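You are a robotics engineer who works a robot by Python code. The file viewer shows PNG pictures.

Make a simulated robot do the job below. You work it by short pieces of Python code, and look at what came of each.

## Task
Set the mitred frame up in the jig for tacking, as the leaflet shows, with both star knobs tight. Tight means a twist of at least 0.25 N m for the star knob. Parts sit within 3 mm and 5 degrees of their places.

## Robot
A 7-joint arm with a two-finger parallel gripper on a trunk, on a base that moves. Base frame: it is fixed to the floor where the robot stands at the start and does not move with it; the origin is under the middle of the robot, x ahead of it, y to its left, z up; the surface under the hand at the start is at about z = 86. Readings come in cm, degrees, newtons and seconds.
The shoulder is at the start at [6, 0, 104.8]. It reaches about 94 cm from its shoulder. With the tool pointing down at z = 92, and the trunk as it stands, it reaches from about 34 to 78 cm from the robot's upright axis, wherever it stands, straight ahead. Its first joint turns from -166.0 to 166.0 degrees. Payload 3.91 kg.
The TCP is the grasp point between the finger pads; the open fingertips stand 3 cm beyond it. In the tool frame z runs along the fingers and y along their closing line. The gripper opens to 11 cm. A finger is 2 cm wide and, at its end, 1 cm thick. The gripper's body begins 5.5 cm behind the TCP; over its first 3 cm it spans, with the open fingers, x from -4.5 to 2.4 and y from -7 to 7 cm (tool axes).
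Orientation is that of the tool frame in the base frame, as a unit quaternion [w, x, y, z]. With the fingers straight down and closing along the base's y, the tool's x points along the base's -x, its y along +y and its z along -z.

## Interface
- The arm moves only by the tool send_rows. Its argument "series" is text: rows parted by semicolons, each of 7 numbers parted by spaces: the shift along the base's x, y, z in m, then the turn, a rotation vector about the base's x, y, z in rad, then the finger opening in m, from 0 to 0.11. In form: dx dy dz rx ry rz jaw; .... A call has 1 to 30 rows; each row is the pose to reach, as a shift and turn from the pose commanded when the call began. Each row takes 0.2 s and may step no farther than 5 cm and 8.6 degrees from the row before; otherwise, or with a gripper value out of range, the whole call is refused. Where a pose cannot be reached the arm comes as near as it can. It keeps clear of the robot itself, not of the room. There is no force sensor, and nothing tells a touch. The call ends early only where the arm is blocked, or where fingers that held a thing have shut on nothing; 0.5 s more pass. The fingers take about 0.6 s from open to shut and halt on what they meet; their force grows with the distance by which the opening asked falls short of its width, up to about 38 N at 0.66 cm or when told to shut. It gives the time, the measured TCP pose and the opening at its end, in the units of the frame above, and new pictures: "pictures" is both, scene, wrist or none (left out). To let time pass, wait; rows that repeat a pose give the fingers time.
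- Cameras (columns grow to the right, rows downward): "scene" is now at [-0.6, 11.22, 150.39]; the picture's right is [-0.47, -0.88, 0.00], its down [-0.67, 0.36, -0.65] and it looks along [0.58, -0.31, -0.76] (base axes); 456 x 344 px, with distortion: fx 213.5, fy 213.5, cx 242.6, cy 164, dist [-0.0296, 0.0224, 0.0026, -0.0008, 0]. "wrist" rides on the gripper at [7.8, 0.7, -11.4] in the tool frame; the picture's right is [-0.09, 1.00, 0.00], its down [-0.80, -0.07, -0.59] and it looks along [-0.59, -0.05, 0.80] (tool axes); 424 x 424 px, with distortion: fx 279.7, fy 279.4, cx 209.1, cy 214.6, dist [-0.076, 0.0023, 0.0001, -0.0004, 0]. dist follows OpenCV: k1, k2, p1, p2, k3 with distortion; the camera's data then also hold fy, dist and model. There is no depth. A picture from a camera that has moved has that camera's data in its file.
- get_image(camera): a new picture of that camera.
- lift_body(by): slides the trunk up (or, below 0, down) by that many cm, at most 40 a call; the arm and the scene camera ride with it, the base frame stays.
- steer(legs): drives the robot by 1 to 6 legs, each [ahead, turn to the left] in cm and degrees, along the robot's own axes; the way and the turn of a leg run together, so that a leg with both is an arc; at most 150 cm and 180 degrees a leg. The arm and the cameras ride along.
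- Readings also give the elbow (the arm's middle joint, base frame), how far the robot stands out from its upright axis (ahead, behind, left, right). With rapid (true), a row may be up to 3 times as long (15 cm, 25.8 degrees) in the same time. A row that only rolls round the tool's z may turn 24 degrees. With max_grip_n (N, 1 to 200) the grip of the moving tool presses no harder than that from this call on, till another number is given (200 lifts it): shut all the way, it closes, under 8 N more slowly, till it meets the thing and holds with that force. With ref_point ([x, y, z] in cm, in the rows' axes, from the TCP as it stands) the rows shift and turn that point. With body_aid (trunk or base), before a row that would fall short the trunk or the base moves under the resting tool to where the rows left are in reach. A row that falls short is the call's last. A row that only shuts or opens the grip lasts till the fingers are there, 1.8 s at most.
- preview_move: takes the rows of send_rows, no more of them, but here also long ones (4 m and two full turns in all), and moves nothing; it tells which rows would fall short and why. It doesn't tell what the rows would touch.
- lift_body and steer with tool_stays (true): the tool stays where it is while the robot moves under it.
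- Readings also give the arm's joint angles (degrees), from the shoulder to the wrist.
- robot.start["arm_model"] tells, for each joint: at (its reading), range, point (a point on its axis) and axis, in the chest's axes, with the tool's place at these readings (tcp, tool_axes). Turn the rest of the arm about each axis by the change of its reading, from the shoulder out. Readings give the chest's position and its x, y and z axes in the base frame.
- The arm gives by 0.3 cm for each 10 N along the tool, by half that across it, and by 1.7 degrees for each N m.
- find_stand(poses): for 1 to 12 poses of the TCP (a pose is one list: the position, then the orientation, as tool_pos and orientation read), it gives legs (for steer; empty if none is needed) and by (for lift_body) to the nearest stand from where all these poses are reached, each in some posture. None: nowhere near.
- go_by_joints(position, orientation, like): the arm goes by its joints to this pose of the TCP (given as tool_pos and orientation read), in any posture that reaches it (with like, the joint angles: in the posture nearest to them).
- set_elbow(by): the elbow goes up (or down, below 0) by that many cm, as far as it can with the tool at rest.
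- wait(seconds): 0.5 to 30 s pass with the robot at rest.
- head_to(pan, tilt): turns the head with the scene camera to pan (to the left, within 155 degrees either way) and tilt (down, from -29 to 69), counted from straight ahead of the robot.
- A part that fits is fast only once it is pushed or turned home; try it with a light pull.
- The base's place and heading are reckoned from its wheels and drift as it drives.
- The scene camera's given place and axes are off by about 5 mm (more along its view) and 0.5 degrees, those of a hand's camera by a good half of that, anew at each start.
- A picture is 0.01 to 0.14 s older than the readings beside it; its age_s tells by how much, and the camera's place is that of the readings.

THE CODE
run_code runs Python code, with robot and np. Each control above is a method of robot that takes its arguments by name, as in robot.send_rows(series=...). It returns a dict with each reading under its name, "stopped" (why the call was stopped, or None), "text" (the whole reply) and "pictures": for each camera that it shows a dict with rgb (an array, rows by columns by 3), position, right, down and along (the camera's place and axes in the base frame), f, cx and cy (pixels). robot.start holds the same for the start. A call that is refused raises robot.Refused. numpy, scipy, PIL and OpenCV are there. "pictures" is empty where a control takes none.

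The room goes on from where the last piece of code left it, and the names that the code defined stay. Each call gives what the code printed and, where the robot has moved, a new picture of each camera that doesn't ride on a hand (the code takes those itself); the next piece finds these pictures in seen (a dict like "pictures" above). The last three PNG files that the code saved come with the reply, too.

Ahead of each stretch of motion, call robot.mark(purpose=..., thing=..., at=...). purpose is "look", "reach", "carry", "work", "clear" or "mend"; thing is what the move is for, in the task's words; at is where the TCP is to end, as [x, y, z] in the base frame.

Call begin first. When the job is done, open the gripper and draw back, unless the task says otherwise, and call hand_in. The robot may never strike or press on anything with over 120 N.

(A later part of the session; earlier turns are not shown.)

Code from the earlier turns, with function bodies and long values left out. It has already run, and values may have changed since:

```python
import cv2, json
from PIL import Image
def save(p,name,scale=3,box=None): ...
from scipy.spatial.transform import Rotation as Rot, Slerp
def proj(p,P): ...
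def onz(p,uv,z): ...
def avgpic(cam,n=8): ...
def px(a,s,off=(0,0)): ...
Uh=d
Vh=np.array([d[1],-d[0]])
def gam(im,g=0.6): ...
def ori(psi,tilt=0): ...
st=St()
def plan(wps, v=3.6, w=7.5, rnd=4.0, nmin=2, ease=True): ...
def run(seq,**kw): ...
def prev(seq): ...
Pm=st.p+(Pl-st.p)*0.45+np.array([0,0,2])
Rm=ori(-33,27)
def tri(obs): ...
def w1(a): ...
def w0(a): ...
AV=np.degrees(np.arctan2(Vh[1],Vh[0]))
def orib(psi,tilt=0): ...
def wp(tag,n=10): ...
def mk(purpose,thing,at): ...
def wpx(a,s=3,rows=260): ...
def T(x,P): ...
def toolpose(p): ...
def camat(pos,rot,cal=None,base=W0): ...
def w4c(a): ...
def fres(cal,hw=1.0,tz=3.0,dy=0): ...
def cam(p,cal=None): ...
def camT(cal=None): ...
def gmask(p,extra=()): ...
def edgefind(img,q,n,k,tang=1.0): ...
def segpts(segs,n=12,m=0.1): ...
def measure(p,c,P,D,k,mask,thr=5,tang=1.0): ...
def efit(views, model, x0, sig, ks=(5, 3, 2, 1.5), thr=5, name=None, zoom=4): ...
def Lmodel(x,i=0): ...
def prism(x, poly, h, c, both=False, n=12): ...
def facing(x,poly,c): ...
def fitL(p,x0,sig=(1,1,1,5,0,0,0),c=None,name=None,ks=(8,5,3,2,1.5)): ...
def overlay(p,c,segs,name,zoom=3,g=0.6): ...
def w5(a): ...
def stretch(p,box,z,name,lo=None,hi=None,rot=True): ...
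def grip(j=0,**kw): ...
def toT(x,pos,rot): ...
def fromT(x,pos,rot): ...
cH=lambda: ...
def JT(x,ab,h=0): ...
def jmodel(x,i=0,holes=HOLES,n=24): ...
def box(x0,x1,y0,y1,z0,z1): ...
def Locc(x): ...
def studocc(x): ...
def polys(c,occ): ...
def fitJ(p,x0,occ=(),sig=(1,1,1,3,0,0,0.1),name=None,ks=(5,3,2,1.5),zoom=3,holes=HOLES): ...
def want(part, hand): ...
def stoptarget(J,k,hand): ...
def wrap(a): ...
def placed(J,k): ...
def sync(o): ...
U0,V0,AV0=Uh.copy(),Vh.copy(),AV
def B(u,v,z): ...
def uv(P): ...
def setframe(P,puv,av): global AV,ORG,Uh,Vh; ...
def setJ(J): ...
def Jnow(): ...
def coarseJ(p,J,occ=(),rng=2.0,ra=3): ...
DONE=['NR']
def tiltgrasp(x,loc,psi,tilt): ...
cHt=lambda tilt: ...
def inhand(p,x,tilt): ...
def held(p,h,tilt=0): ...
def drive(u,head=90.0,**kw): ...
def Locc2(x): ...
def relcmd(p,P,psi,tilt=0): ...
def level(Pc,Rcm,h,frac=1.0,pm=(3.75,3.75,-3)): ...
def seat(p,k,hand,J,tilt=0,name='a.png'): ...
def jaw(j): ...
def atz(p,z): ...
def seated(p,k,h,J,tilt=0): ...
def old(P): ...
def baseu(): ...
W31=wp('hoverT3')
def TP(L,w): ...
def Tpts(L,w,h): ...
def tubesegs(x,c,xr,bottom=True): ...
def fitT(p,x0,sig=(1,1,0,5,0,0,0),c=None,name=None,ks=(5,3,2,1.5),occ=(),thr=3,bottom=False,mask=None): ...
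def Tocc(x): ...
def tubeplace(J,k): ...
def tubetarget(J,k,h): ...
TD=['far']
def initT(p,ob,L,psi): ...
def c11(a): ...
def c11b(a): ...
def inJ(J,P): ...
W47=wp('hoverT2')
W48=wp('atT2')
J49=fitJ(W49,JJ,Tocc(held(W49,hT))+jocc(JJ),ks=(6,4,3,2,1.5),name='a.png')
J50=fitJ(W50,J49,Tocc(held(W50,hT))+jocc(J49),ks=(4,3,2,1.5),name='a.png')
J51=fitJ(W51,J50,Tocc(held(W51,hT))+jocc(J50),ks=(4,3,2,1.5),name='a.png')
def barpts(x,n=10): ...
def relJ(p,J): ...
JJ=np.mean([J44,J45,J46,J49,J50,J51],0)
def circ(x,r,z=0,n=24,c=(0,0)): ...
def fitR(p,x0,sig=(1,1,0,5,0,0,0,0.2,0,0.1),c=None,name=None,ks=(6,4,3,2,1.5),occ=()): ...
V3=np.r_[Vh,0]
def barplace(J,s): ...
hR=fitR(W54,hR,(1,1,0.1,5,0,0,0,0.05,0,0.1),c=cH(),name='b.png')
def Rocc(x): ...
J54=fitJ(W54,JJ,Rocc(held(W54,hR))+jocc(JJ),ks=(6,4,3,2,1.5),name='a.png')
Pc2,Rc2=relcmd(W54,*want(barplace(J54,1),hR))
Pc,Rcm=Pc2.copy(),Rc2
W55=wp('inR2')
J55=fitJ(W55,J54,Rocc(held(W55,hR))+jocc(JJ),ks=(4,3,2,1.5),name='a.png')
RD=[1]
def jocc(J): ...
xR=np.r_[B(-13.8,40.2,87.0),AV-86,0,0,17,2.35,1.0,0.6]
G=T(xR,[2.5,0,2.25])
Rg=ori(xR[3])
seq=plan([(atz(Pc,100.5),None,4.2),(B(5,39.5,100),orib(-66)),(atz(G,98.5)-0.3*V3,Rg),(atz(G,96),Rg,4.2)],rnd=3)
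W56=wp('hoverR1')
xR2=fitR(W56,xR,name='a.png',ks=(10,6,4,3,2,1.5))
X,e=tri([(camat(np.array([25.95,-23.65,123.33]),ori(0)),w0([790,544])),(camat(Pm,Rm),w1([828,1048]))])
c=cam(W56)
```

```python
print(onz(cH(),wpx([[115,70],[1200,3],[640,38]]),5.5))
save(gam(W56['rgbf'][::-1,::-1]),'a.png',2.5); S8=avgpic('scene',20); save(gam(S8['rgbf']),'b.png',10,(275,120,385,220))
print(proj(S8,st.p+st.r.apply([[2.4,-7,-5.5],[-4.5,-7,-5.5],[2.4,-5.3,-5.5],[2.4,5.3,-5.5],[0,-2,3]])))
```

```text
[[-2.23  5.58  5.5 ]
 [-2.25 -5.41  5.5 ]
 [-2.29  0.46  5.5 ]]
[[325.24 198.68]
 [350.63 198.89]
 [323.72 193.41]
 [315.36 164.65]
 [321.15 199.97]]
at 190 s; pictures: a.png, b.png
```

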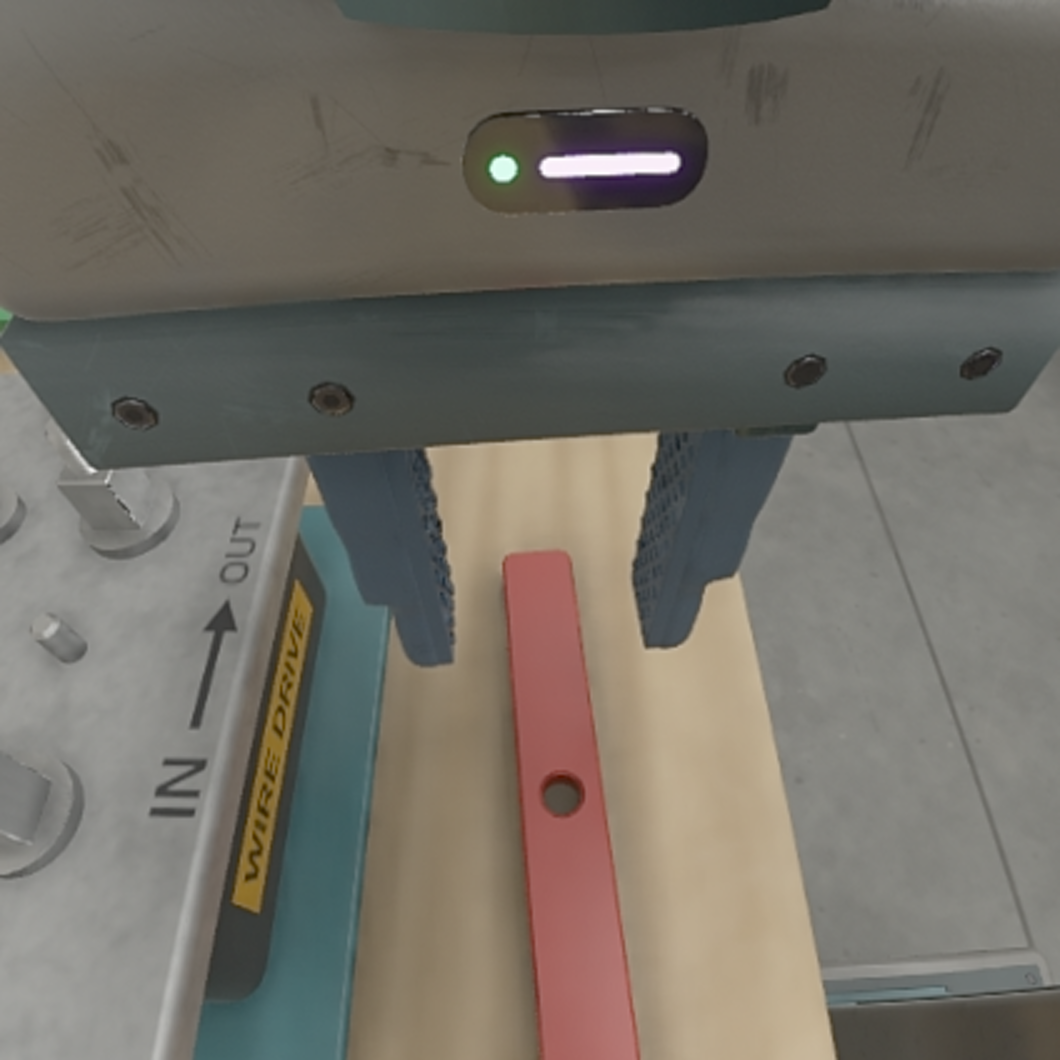

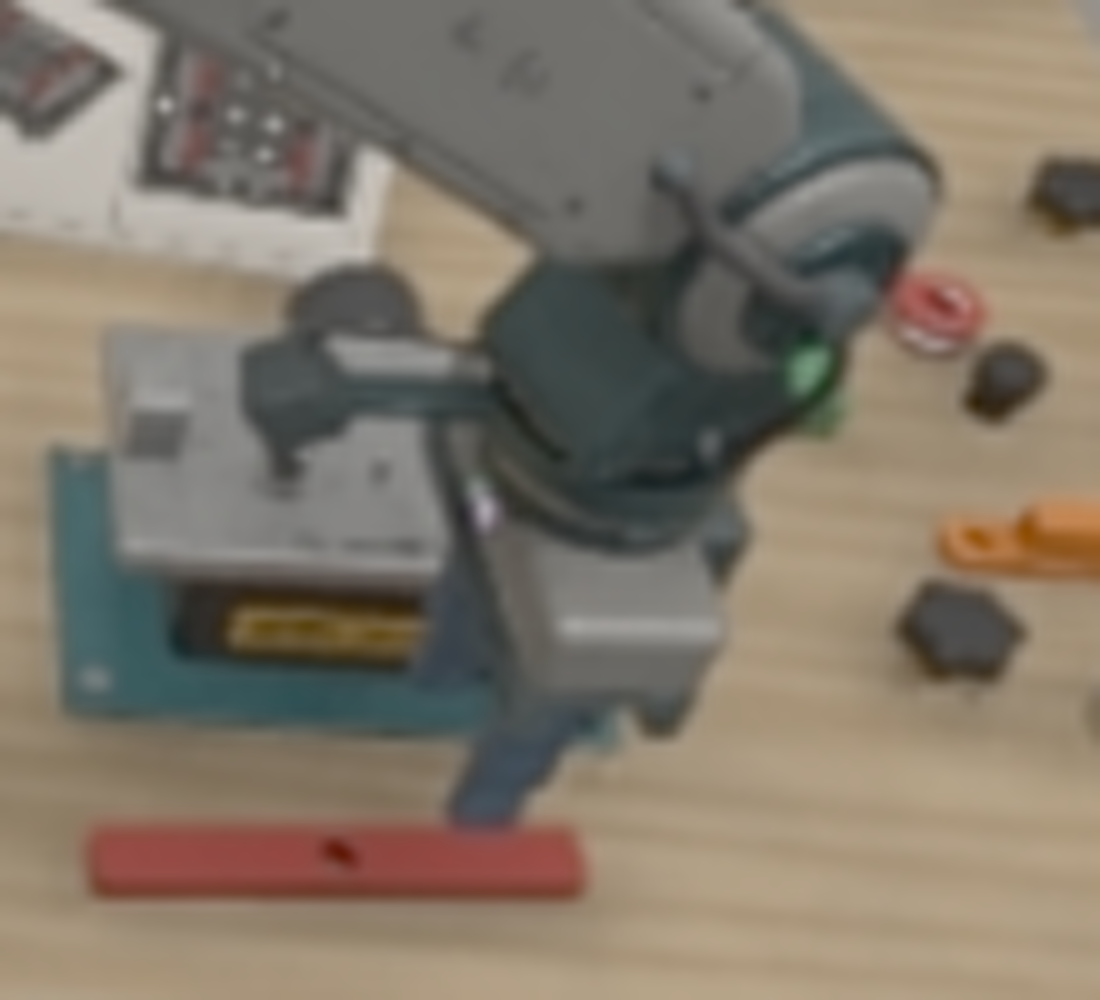

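```python
G,Rg0=relcmd(W56,atz(T(xR2,[2.5,0,0]),89.36),xR2[3]); G[2]=89.38
ax=np.array([np.cos(np.radians(xR2[3])),np.sin(np.radians(xR2[3])),0])
lean=Rot.from_rotvec(ax*np.radians(4)); print('top moves along v by',lean.apply([0,0,8.5])@V3)
assert lean.apply([0,0,8.5])@V3<0
Rg=lean*Rg0; G=G-[0,0,3.03]+lean.apply([0,0,3.03])
mk('reach','clamp bar',G)
run(plan([(G+lean.apply([0,0,2.8]),Rg,3.8),(G,Rg,3.8)],v=1.5,w=2)); W57=wp('atR1')
xR3=fitR(W57,xR2,name='a.png'); print(inhand(W57,xR3,0),toolpose(W57)[0])
```

```text
to go [-0.37  0.15 -6.66] 0.12
top moves along v by -0.5914279536126658
t 191.5 stop None pos [ 30.   -30.32  89.27] err [-0.21 -0.13 -0.1 ] rerr [ 0.32  0.18 -0.02] w 3.85 
   J [109.0, 36.2, -37.1, 112.1, 37.6, 41.9, 6.3] chest [10.46, 8.44, 104.67] elbow [29.85, -3.97, 133.53]
fit [  31.06  -28.18   87.   -107.63    0.      0.     17.      2.35    1.      0.6 ] n 88 mad 0.12
[-2.39  0.19 -2.41  0.09 -0.21 -3.78 17.    2.35  1.    0.6 ] [ 30.   -30.36  89.39]
at 191 s; pictures: scene, a.png
```

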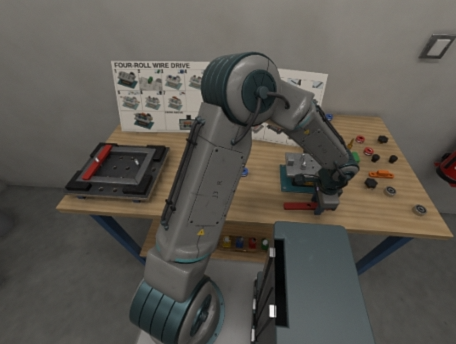

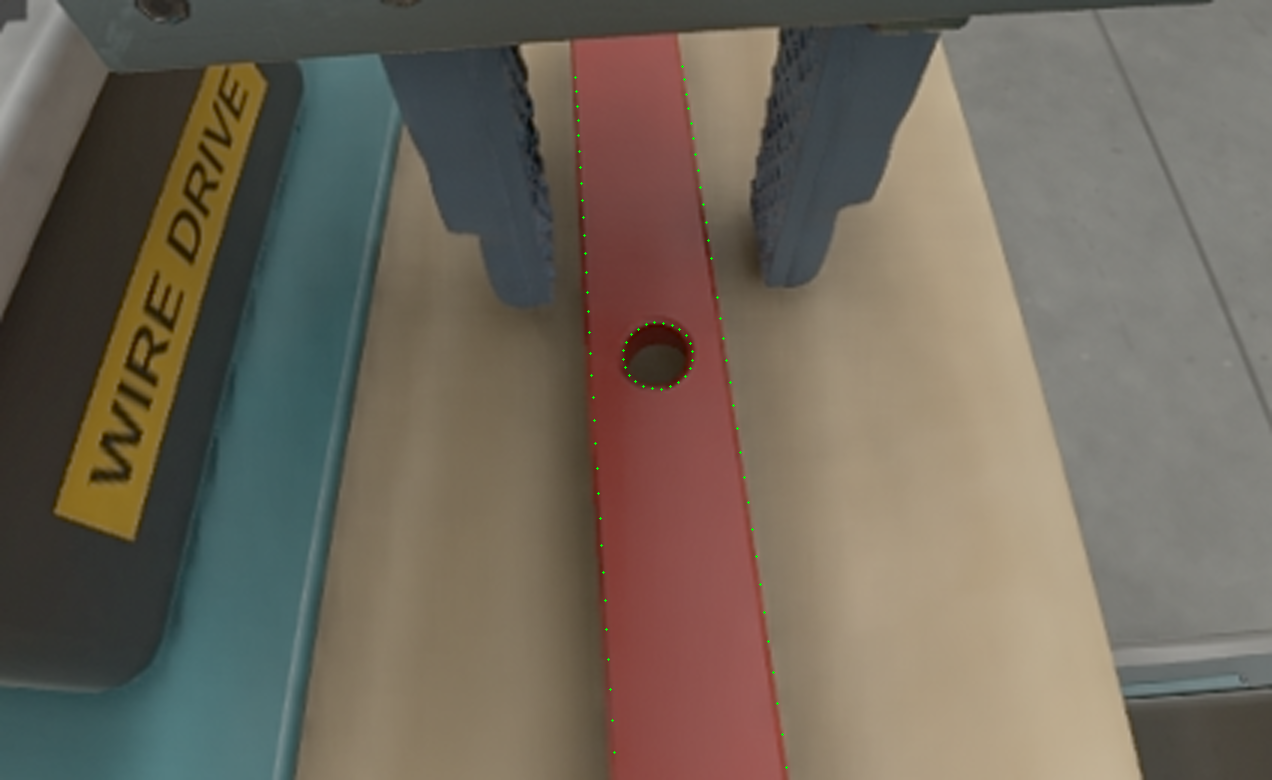

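```python
o=grip(0); assert 2.2<o['width']<2.6
hR=np.r_[-2.39,0.02,-2.35,0,0,0,17,2.4,1,0.61]
Pt,psi=want(barplace(JJ,-1),hR); Rt=ori(psi)
mk('carry','clamp bar',Pt)
seq=plan([(atz(st.p,98)-1.0*V3,Rg0,0),(B(6,40,100.2),orib(-72)),(atz(Pt,100.3),Rt),(atz(Pt,98.75),Rt)],rnd=3); run(seq); W58=wp('overR1')
hR=fitR(W58,hR,(1,1,0.1,5,0,0,0,0.05,0,0.1),c=cH(),name='b.png')
J58=fitJ(W58,JJ,Rocc(held(W58,hR))+jocc(JJ),ks=(6,4,3,2,1.5),name='a.png'); Pc2,Rc2=relcmd(W58,*want(barplace(J58,-1),hR))
```

```text
t 192.0 stop None pos [ 30.01 -30.32  89.26] err [-0.2  -0.13 -0.11] rerr [-0.04  0.48 -0.13] w 2.35 
   J [108.8, 36.2, -37.2, 112.2, 37.6, 41.5, 6.3] chest [10.47, 8.44, 104.67] elbow [29.88, -3.99, 133.62]
t 197.4 stop None pos [64.71 24.3  98.96] err [-0.07 -0.26  0.21] rerr [-0.27 -0.18  0.07] w 2.34 
   J [44.2, 30.0, -16.7, 95.3, 9.8, 56.0, 25.1] chest [10.49, 8.45, 104.64] elbow [33.52, 21.92, 135.66]
fit [-2.43 -0.01 -2.38 -0.14  0.    0.   17.    2.36  1.    0.6 ] n 69 mad 0.3
fit [ 65.35  32.41  89.29 -21.62   0.     0.     0.81] n 176 mad 0.24
to go [ 0.22  0.18 -3.67] 0.06
at 197 s; pictures: scene, b.png, a.png
```

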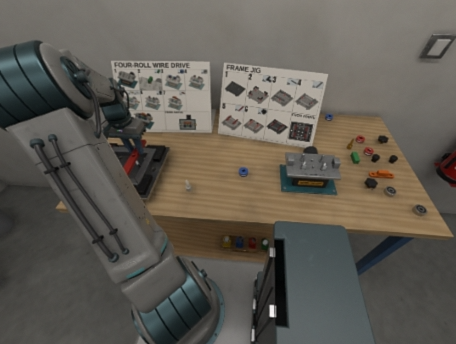

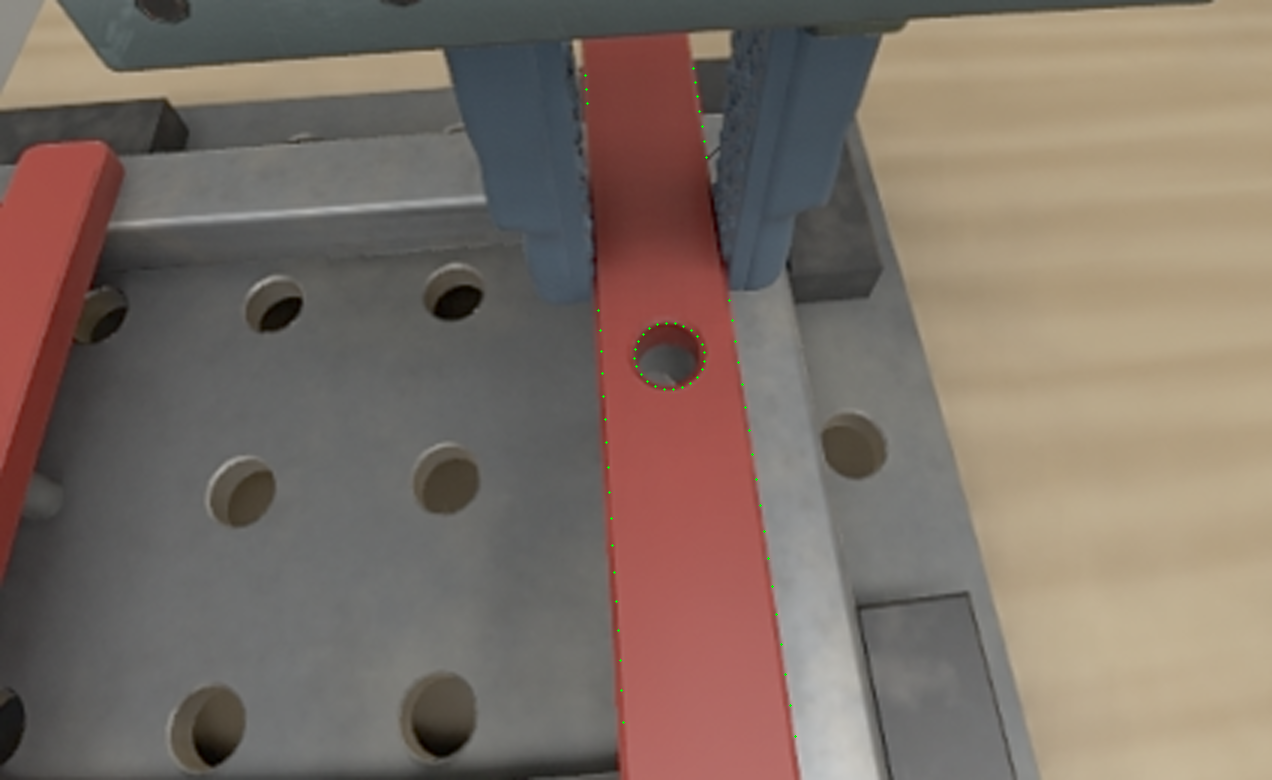

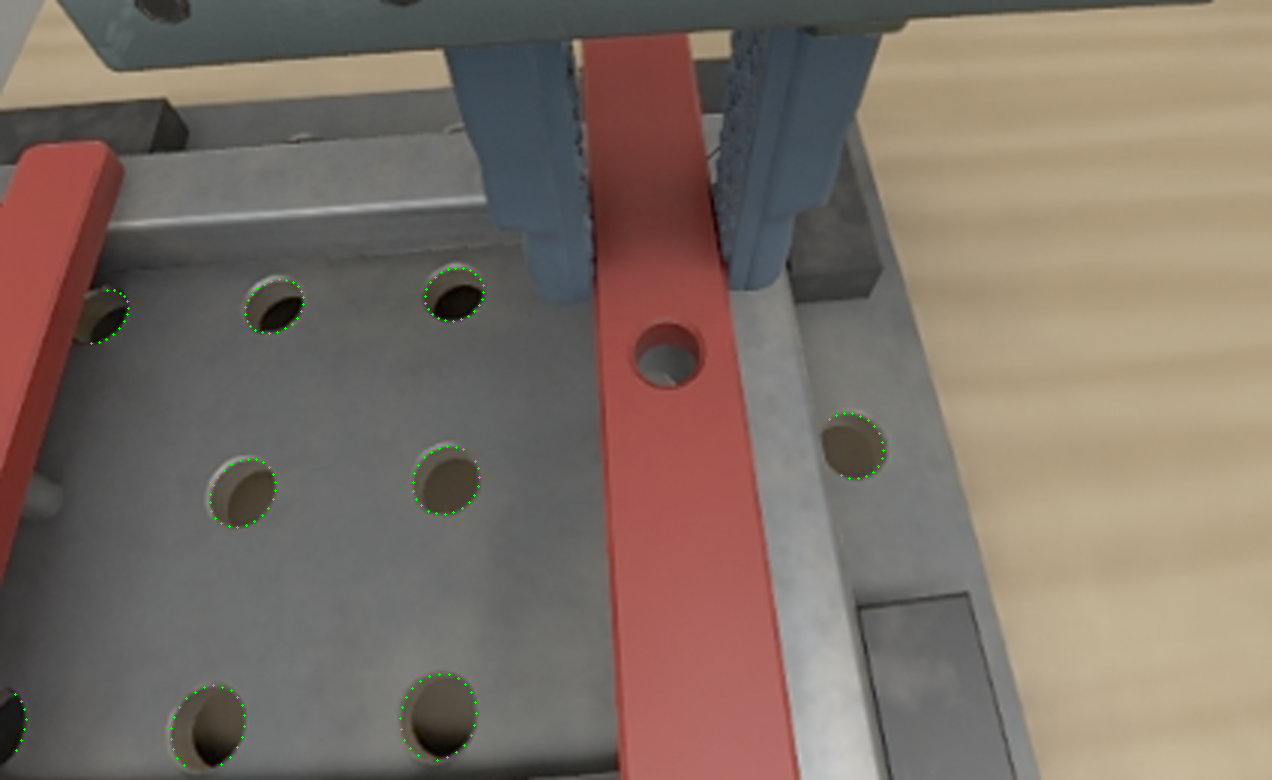

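```python
Pc,Rcm=Pc2.copy(),Rc2
run([(Pc+[0,0,z],Rcm,0) for z in (3.25,2.85,2.45,1.95,1.3,0.7,0.2,-0.2)]); W59=wp('inR1')
fitR(W59,hR,(1,1,0.1,5,0,0,0,0.05,0,0.1),c=cH(),ks=(2,1.5))
J59=fitJ(W59,J58,Rocc(held(W59,hR))+jocc(JJ),ks=(4,3,2,1.5),name='a.png'); P_,_=relcmd(W59,*want(barplace(J59,-1),hR))
stretch(W48,(305,178,402,265),11,'b.png'); stretch(W31,(368,188,424,238),18,'c.png')
```

```text
t 199.3 stop None pos [64.89 24.54 95.17] err [-0.11 -0.2   0.29] rerr [ 0.   0.  -0.1] w 2.34 
   J [44.9, 33.4, -15.9, 96.2, 11.3, 52.0, 24.1] chest [10.43, 8.45, 104.65] elbow [35.31, 22.41, 134.42]
fit [-2.42 -0.02 -2.38 -0.2   0.    0.   17.    2.35  1.    0.53] n 64 mad 0.15
fit [ 65.32  32.47  89.28 -21.62   0.     0.     0.81] n 154 mad 0.16
to go [-0.09  0.01  0.02] 0.12
at 199 s; pictures: scene, a.png, b.png, c.png
```

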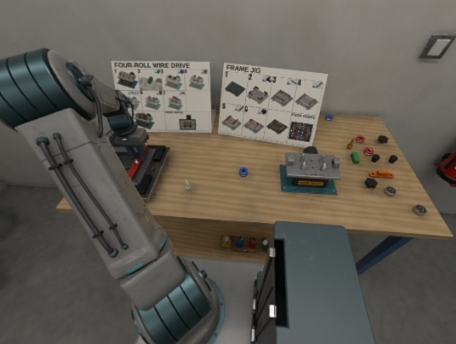

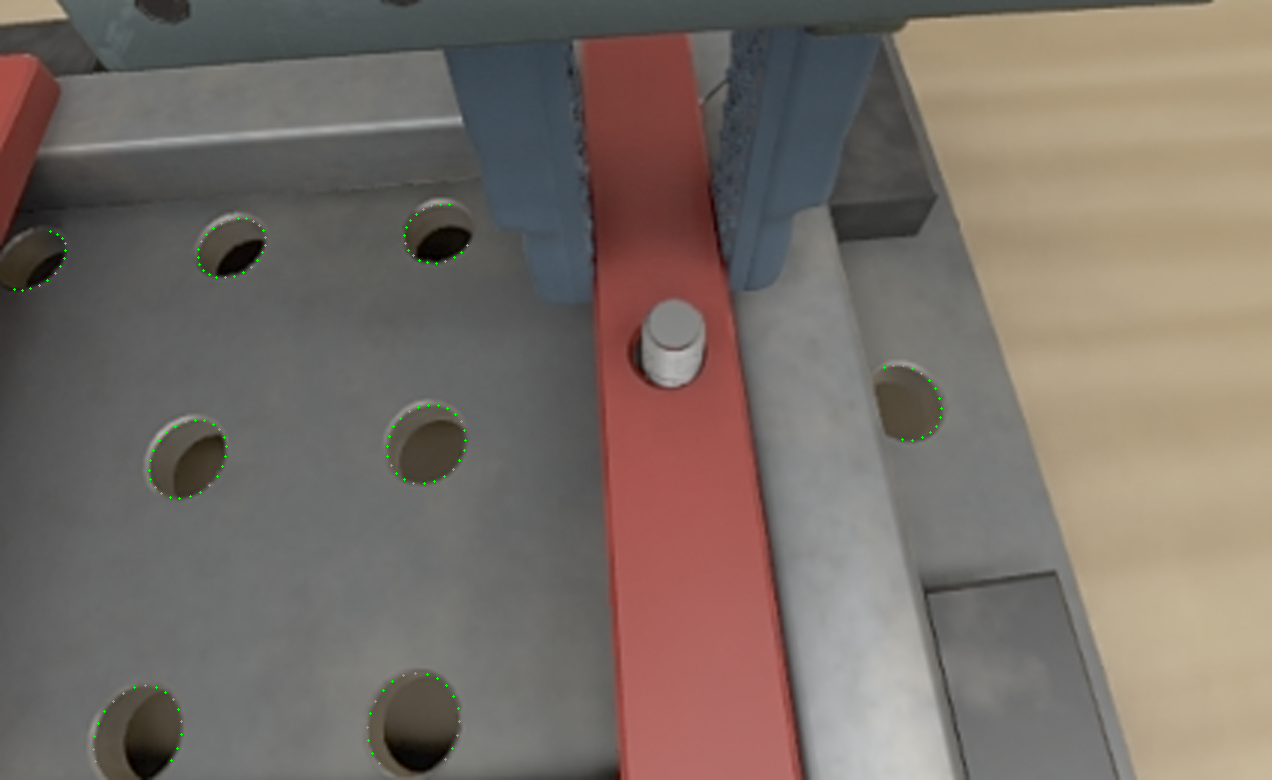

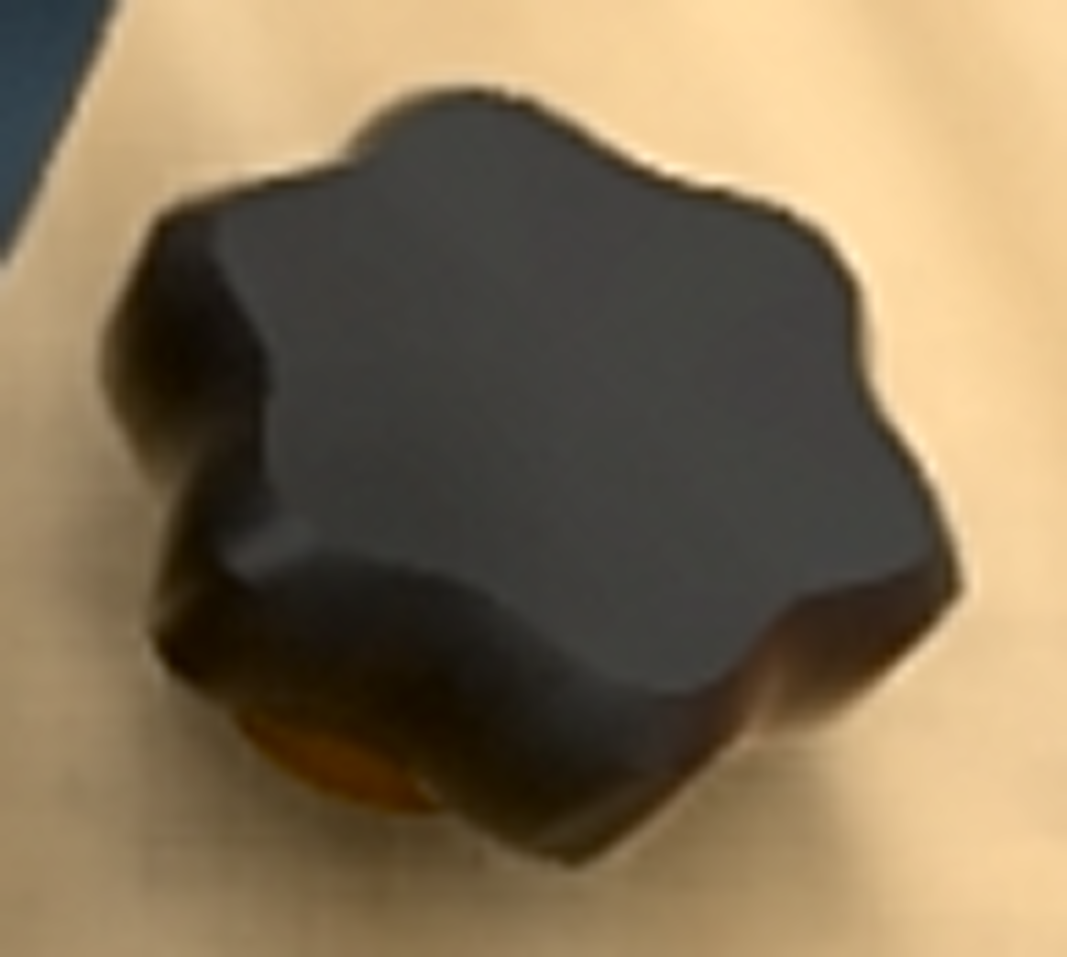

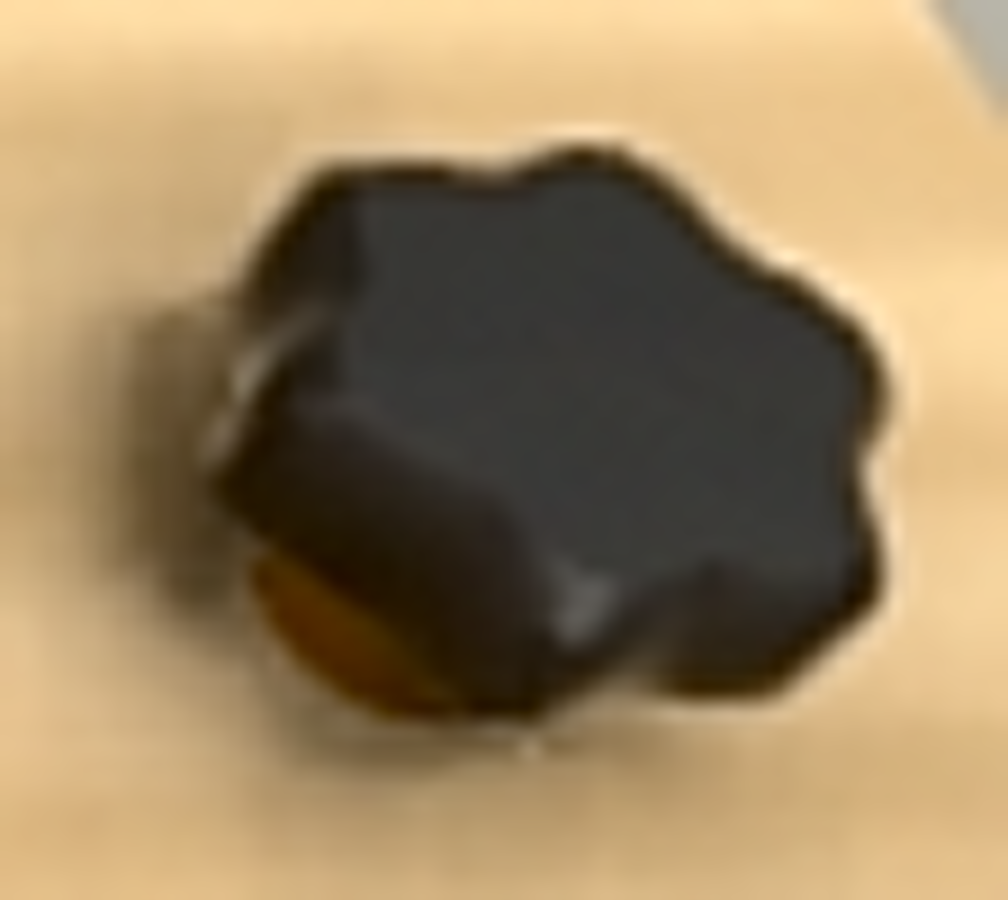

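```python
RD=[1,-1]; JJ=np.mean([J49,J50,J51,J54,J55,J58,J59],0); setJ(JJ)
def krings(x,n=72):
    R0_,A,hh,ch=x[6:10]; t=np.linspace(0,2*np.pi,n,endpoint=False); out=[]
    for z,dr in ((0,ch),(-ch*0.35,ch*0.3),(-ch*1.1,0),(-hh+ch,0),(-hh,ch*0.7)):
        f=lambda t:np.c_[(R0_-dr+A*np.cos(6*t))*np.cos(t),(R0_-dr+A*np.cos(6*t))*np.sin(t),np.full(n,z)]
        P=T(x,f(t)); D=T(x,f(t+1e-3))-P; out.append((P,D/np.linalg.norm(D,axis=1,keepdims=True)))
    return out
def ksil(x,c):
    rs=[proj(c,P) for P,D in krings(x)]; o=np.min([q.min(0) for q in rs],0)-4; Z=8; sz=((np.max([q.max(0) for q in rs],0)+4-o)*Z).astype(int); m=np.zeros(sz[::-1],np.uint8)
    for a,b in zip(rs[:-1],rs[1:]):
        for w in np.linspace(0,1,14): cv2.fillPoly(m,[np.round((a*(1-w)+b*w-o)*Z).astype(np.int32)],1)
    d=cv2.distanceTransform(m,cv2.DIST_L2,3); q=np.round((np.concatenate(rs)-o)*Z).astype(int); return d[q[:,1],q[:,0]]<=2.1
def fitK(views,x0,sig=(1,1,0,20,0,0,0,0,0,0),name=None,kss=((8,5),(3,2),(2,1.5)),zoom=3):
    x=np.array(x0,float)
    for ks in kss:
        sel=[ksil(x,c) for p,c in views]
        def model(x,i): r=krings(x); return np.concatenate([a for a,b in r])[sel[i]],np.concatenate([b for a,b in r])[sel[i]]
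        x=efit([(p,c,gmask(p)) for p,c in views],model,x,sig,ks,thr=4,name=name if ks==kss[-1] else None,zoom=zoom)
    return x
X,e=tri([(cam(W47),wpx((931,322))),(cam(W48),wpx((1072,148)))]); lobe=onz(cam(W47),wpx([(922,257)]),X[2])[0]-X; print(X,lobe,np.linalg.norm(lobe))
K1=fitK([(W47,cam(W47)),(W48,cam(W48))],np.r_[X,np.degrees(np.arctan2(lobe[1],lobe[0])),0,0,1.82,0.17,1.5,0.25],(1,1,1,20,0,0,.3,.1,.5,.1),name='a.png',kss=((4,3),(3,2),(2,1.5)),zoom=5)
im=Image.open('a.png'); a=np.hstack([np.array(im.crop((1350,350,1750,750))),np.array(im.crop((1560,1380,1960+20,1780)))]); save(a,'a.png',1.5); print(uv(K1[:3]),K1[3]-AV)
c=cam(W31); X=onz(c,423-px([(605,385)],18,(368,188)),K1[2])[0]; lobe=onz(c,423-px([(600,145)],18,(368,188)),K1[2])[0]-X
K2o=fitK([(W31,c)],np.r_[X,np.degrees(np.arctan2(lobe[1],lobe[0])),K1[4:]],kss=((3,2),(2,1.5))); print(uv(K2o[:3]),K2o[3]-AV)
```

```text
drift [-0.66 -0.36] 0.13 base uv [12.29  6.87] heading 89.7
[ 32.19 -54.22  88.95] [1.03 1.87 0.  ] 2.1341070335994656
fit [ 32.37 -54.11  88.77  61.2    0.     0.     1.97   0.19   1.5    0.23] n 171 mad 0.27
fit [ 32.38 -54.11  88.76  61.19   0.     0.     1.96   0.19   1.48   0.21] n 167 mad 0.27
fit [ 32.37 -54.11  88.76  61.15   0.     0.     1.96   0.19   1.46   0.2 ] n 166 mad 0.28
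[-37.72  50.57] 82.86442993969347
fit [ 50.77 -75.76  88.76 -52.24   0.     0.     1.96   0.19   1.46   0.2 ] n 93 mad 0.23
fit [ 50.77 -75.77  88.76 -52.24   0.     0.     1.96   0.19   1.46   0.2 ] n 93 mad 0.22
[-51.04  75.67] -30.52657748529506
at 199 s; pictures: a.png
```

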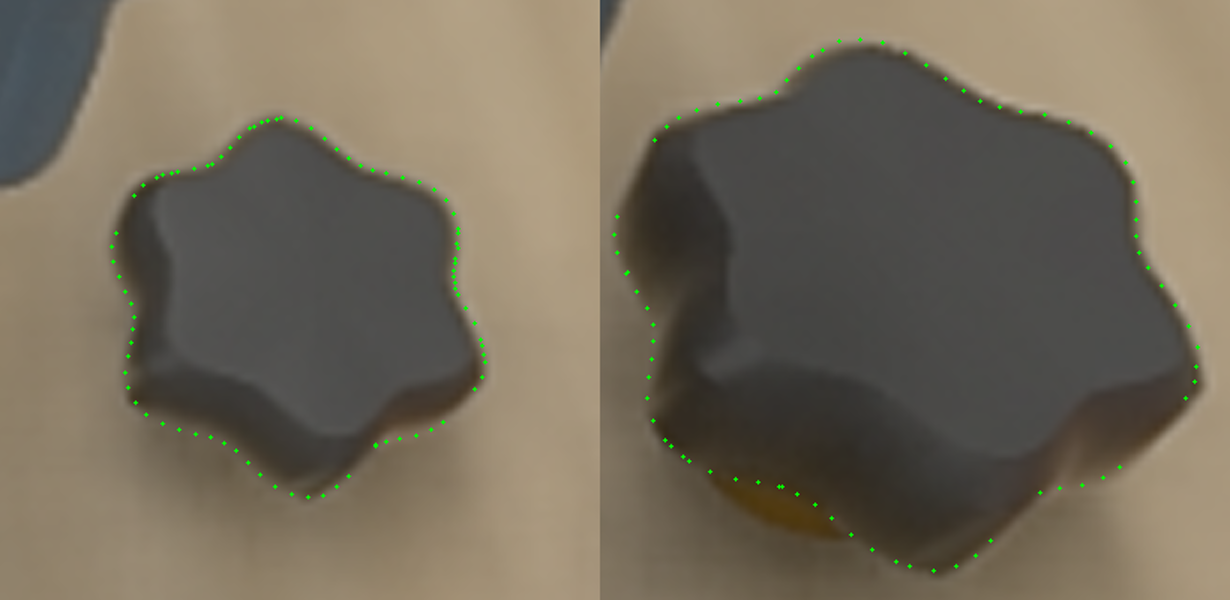

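```python
U3=np.r_[Uh,0]; V3=np.r_[Vh,0]
G=K1[:3]+[0,0,1.5]; Rg=ori(K1[3]-60)
seq=plan([(atz(Pc,100.5),None,4.2),(B(0,44,103),orib(12),5),(B(-25,46.5,102.5),orib(20),5.6),(atz(G,96)+0.5*U3,Rg,5.6),(atz(G,94.5),Rg,5.6)],rnd=3); prev(seq+[(G,Rg,5.6)])
mk('clear','clamp bar',atz(Pc,100))
run([(Pc+[0,0,-0.05],Rcm,0),(Pc+[0,0,-0.05],Rcm,4.2)])
mk('reach','star knob',G)
seq=plan([(atz(Pc,100.5),None,4.2),(B(0,44,103),orib(12),5),(B(-25,46.5,102.5),orib(20),5.6),(atz(G,94.5),Rg,5.6)],rnd=3); run(seq); W60=wp('hoverK1')
K1b=fitK([(W60,cam(W60))],K1,name='a.png')
save(gam(avgpic('scene')['rgbf']),'b.png',8,(50,125,185,215))
```

```text
every row is in reach
t 200.0 stop None pos [64.94 24.6  94.99] err [-0.06 -0.14 -0.04] rerr [-0.2   0.16 -0.1 ] w 4.16 
   J [44.7, 33.6, -16.1, 96.1, 11.0, 52.0, 24.4] chest [10.46, 8.44, 104.63] elbow [35.29, 22.61, 134.16]
t 206.2 stop None pos [ 32.24 -54.26  94.44] err [-0.13 -0.15 -0.06] rerr [-0.11 -0.23 -0.24] w 5.63 
   J [134.4, 65.7, -25.9, 36.7, 24.0, 80.6, -82.8] chest [10.47, 8.42, 104.67] elbow [25.69, -19.39, 117.38]
fit [ 32.23 -54.12  88.76  60.4    0.     0.     1.96   0.19   1.46   0.2 ] n 80 mad 0.53
fit [ 32.21 -54.13  88.76  60.34   0.     0.     1.96   0.19   1.46   0.2 ] n 83 mad 0.44
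fit [ 32.22 -54.13  88.76  60.13   0.     0.     1.96   0.19   1.46   0.2 ] n 83 mad 0.42
at 206 s; pictures: scene, a.png, b.png
```

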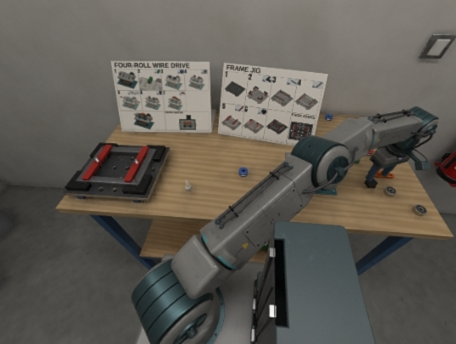

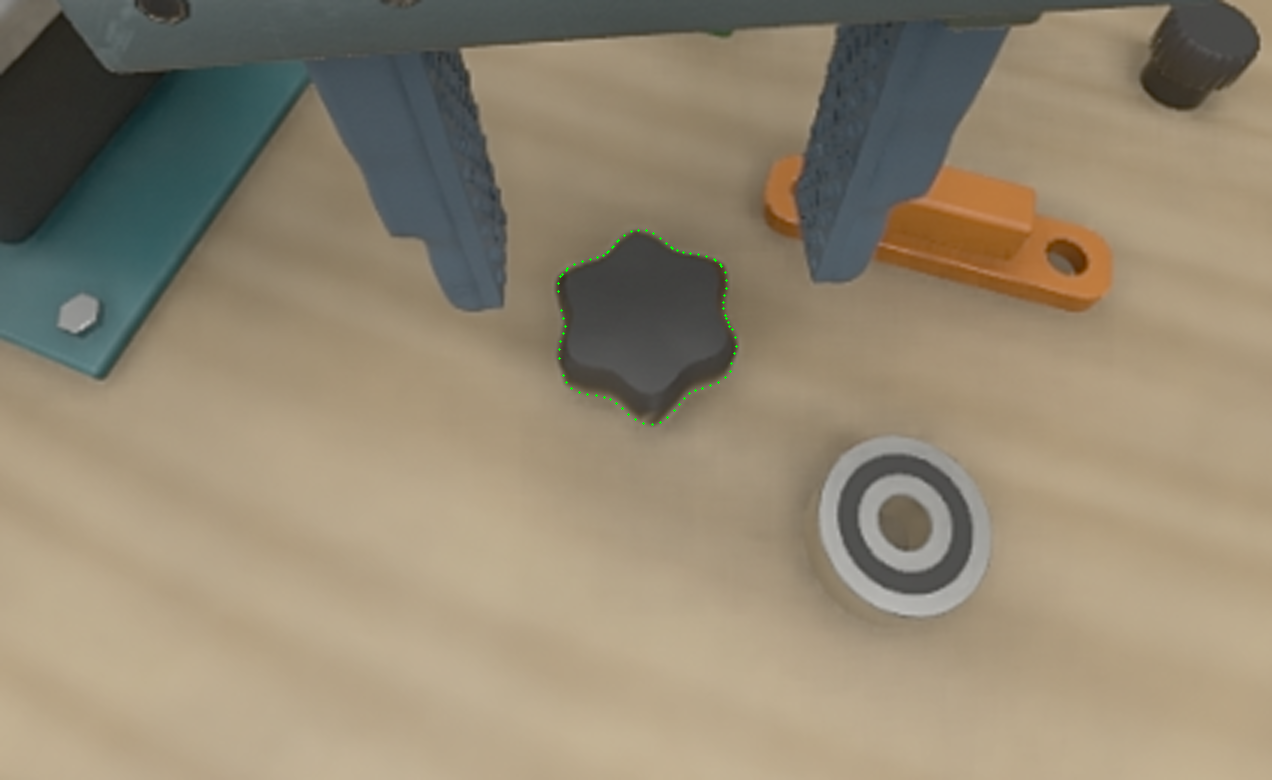

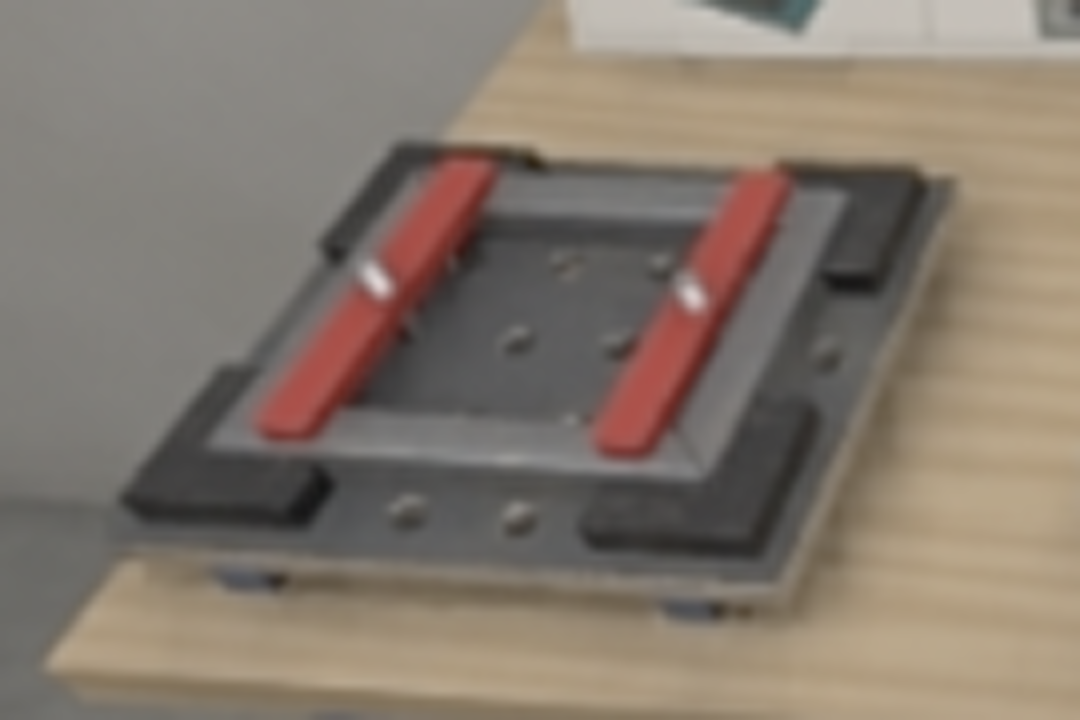

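```python
G,Rg=relcmd(W60,K1b[:3]+[0,0,1.5],K1b[3]-60); G[2]=90.3
mk('reach','star knob',G)
run(plan([(G+[0,0,2],Rg,5.6),(G,Rg,5.6)],v=1.4)); W61=wp('atK1')
K1c=fitK([(p,cam(p)) for p in (W47,W48,W60,W61)],K1b,(1,1,1,20,0,0,.3,.1,.5,.1),kss=((3,2),(2,1.5)))
K1d=fitK([(W61,cam(W61))],K1c,(1,1,0.3,20,0,0,0,0,0,0),name='a.png',kss=((4,3),(2,1.5))); hK=inhand(W61,K1d,0); print(hK)
```

```text
to go [ 0.02  0.19 -4.27] -0.76
t 207.7 stop None pos [ 32.23 -54.27  90.31] err [-0.16 -0.35  0.01] rerr [-0.    0.23  0.06] w 5.63 
   J [133.5, 67.4, -25.5, 40.6, 24.0, 75.6, -82.8] chest [10.47, 8.42, 104.67] elbow [26.12, -19.57, 116.14]
fit [ 32.28 -54.13  88.95  60.41   0.     0.     1.98   0.19   1.68   0.39] n 333 mad 0.41
fit [ 32.28 -54.13  88.96  60.52   0.     0.     1.99   0.19   1.7    0.42] n 300 mad 0.36
fit [ 32.38 -54.16  88.67  61.2    0.     0.     1.99   0.19   1.7    0.42] n 78 mad 0.37
fit [ 32.38 -54.16  88.67  61.29   0.     0.     1.99   0.19   1.7    0.42] n 76 mad 0.35
[ 0.09 -0.01 -1.62 60.83 -0.11 -0.2   1.99  0.19  1.7   0.42]
at 208 s; pictures: scene, a.png
```

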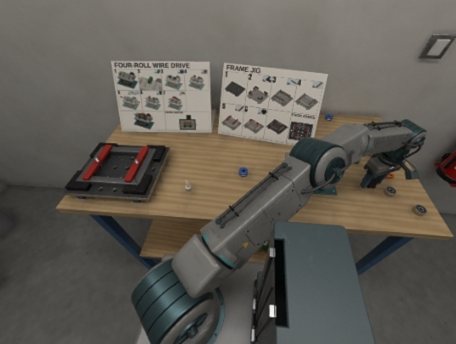

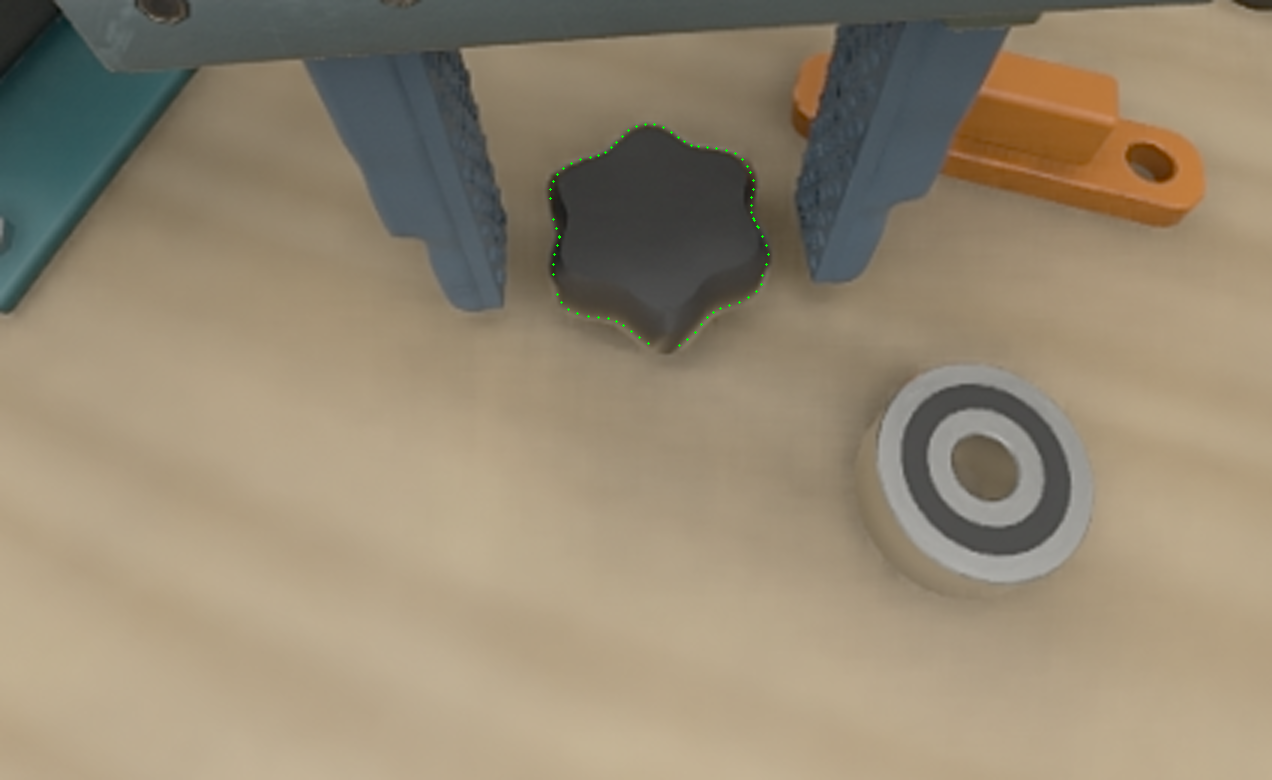

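```python
o=grip(0,max_grip_n=20); assert 3.2<o['width']<4.4
Pt=JT(JJ,[7.5,0],0.12+5.1+4.33); Rt=orib(188)
mk('carry','star knob',Pt)
seq=plan([(atz(st.p,95.5),None,0),(B(-27,44.5,103.5),orib(32)),(B(0,42.5,104),orib(75)),(atz(Pt,102.5),Rt),(Pt+[0,0,0.8],Rt)],rnd=3); prev(seq); run(seq); W62=wp('overK1')
print([l for l in st.last['text'].split('\n') if 'allow' in l])
hK=fitK([(W62,cH())],hK,(1,1,0.1,20,0,0,0,0,0,0),name='b.png',kss=((4,3),(2,1.5)))
def Kocc(x): t=np.linspace(0,6.28,12); return [T(x,np.r_[np.c_[2.2*np.cos(t),2.2*np.sin(t),0*t],np.c_[2.2*np.cos(t),2.2*np.sin(t),0*t-1.7]])]
J62=fitJ(W62,JJ,Kocc(held(W62,hK))+jocc(JJ),ks=(6,4,3,2,1.5),name='a.png'); print(inJ(J62,toolpose(W62)[0]))
```

```text
t 208.7 stop None pos [ 32.2  -54.3   90.33] err [-0.19 -0.38  0.03] rerr [ 0.   -0.11  0.18] w 4.16 
   J [133.7, 67.2, -25.3, 40.8, 24.1, 75.3, -83.1] chest [10.47, 8.43, 104.67] elbow [26.41, -19.73, 116.14]
every row is in reach
t 216.5 stop None pos [67.99 39.14 99.65] err [-0.11 -0.26  0.  ] rerr [ 0.35  0.07 -0.18] w 4.09 
   J [55.0, 41.3, 19.1, 74.6, -13.3, 66.1, -133.1] chest [10.47, 8.45, 104.65] elbow [39.52, 21.18, 131.03]
["joints allow a turn about the tool's z of: [340.0, -60.0]"]
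fit [-0.1   0.03 -1.28 59.84 -0.11 -0.2   1.99  0.19  1.7   0.42] n 56 mad 0.26
fit [-0.11  0.04 -1.28 59.8  -0.11 -0.2   1.99  0.19  1.7   0.42] n 54 mad 0.23
fit [ 65.37  32.42  89.3  -21.66   0.     0.     0.82] n 152 mad 0.2
[ 0.09  7.22 10.39]
at 217 s; pictures: scene, b.png, a.png
```

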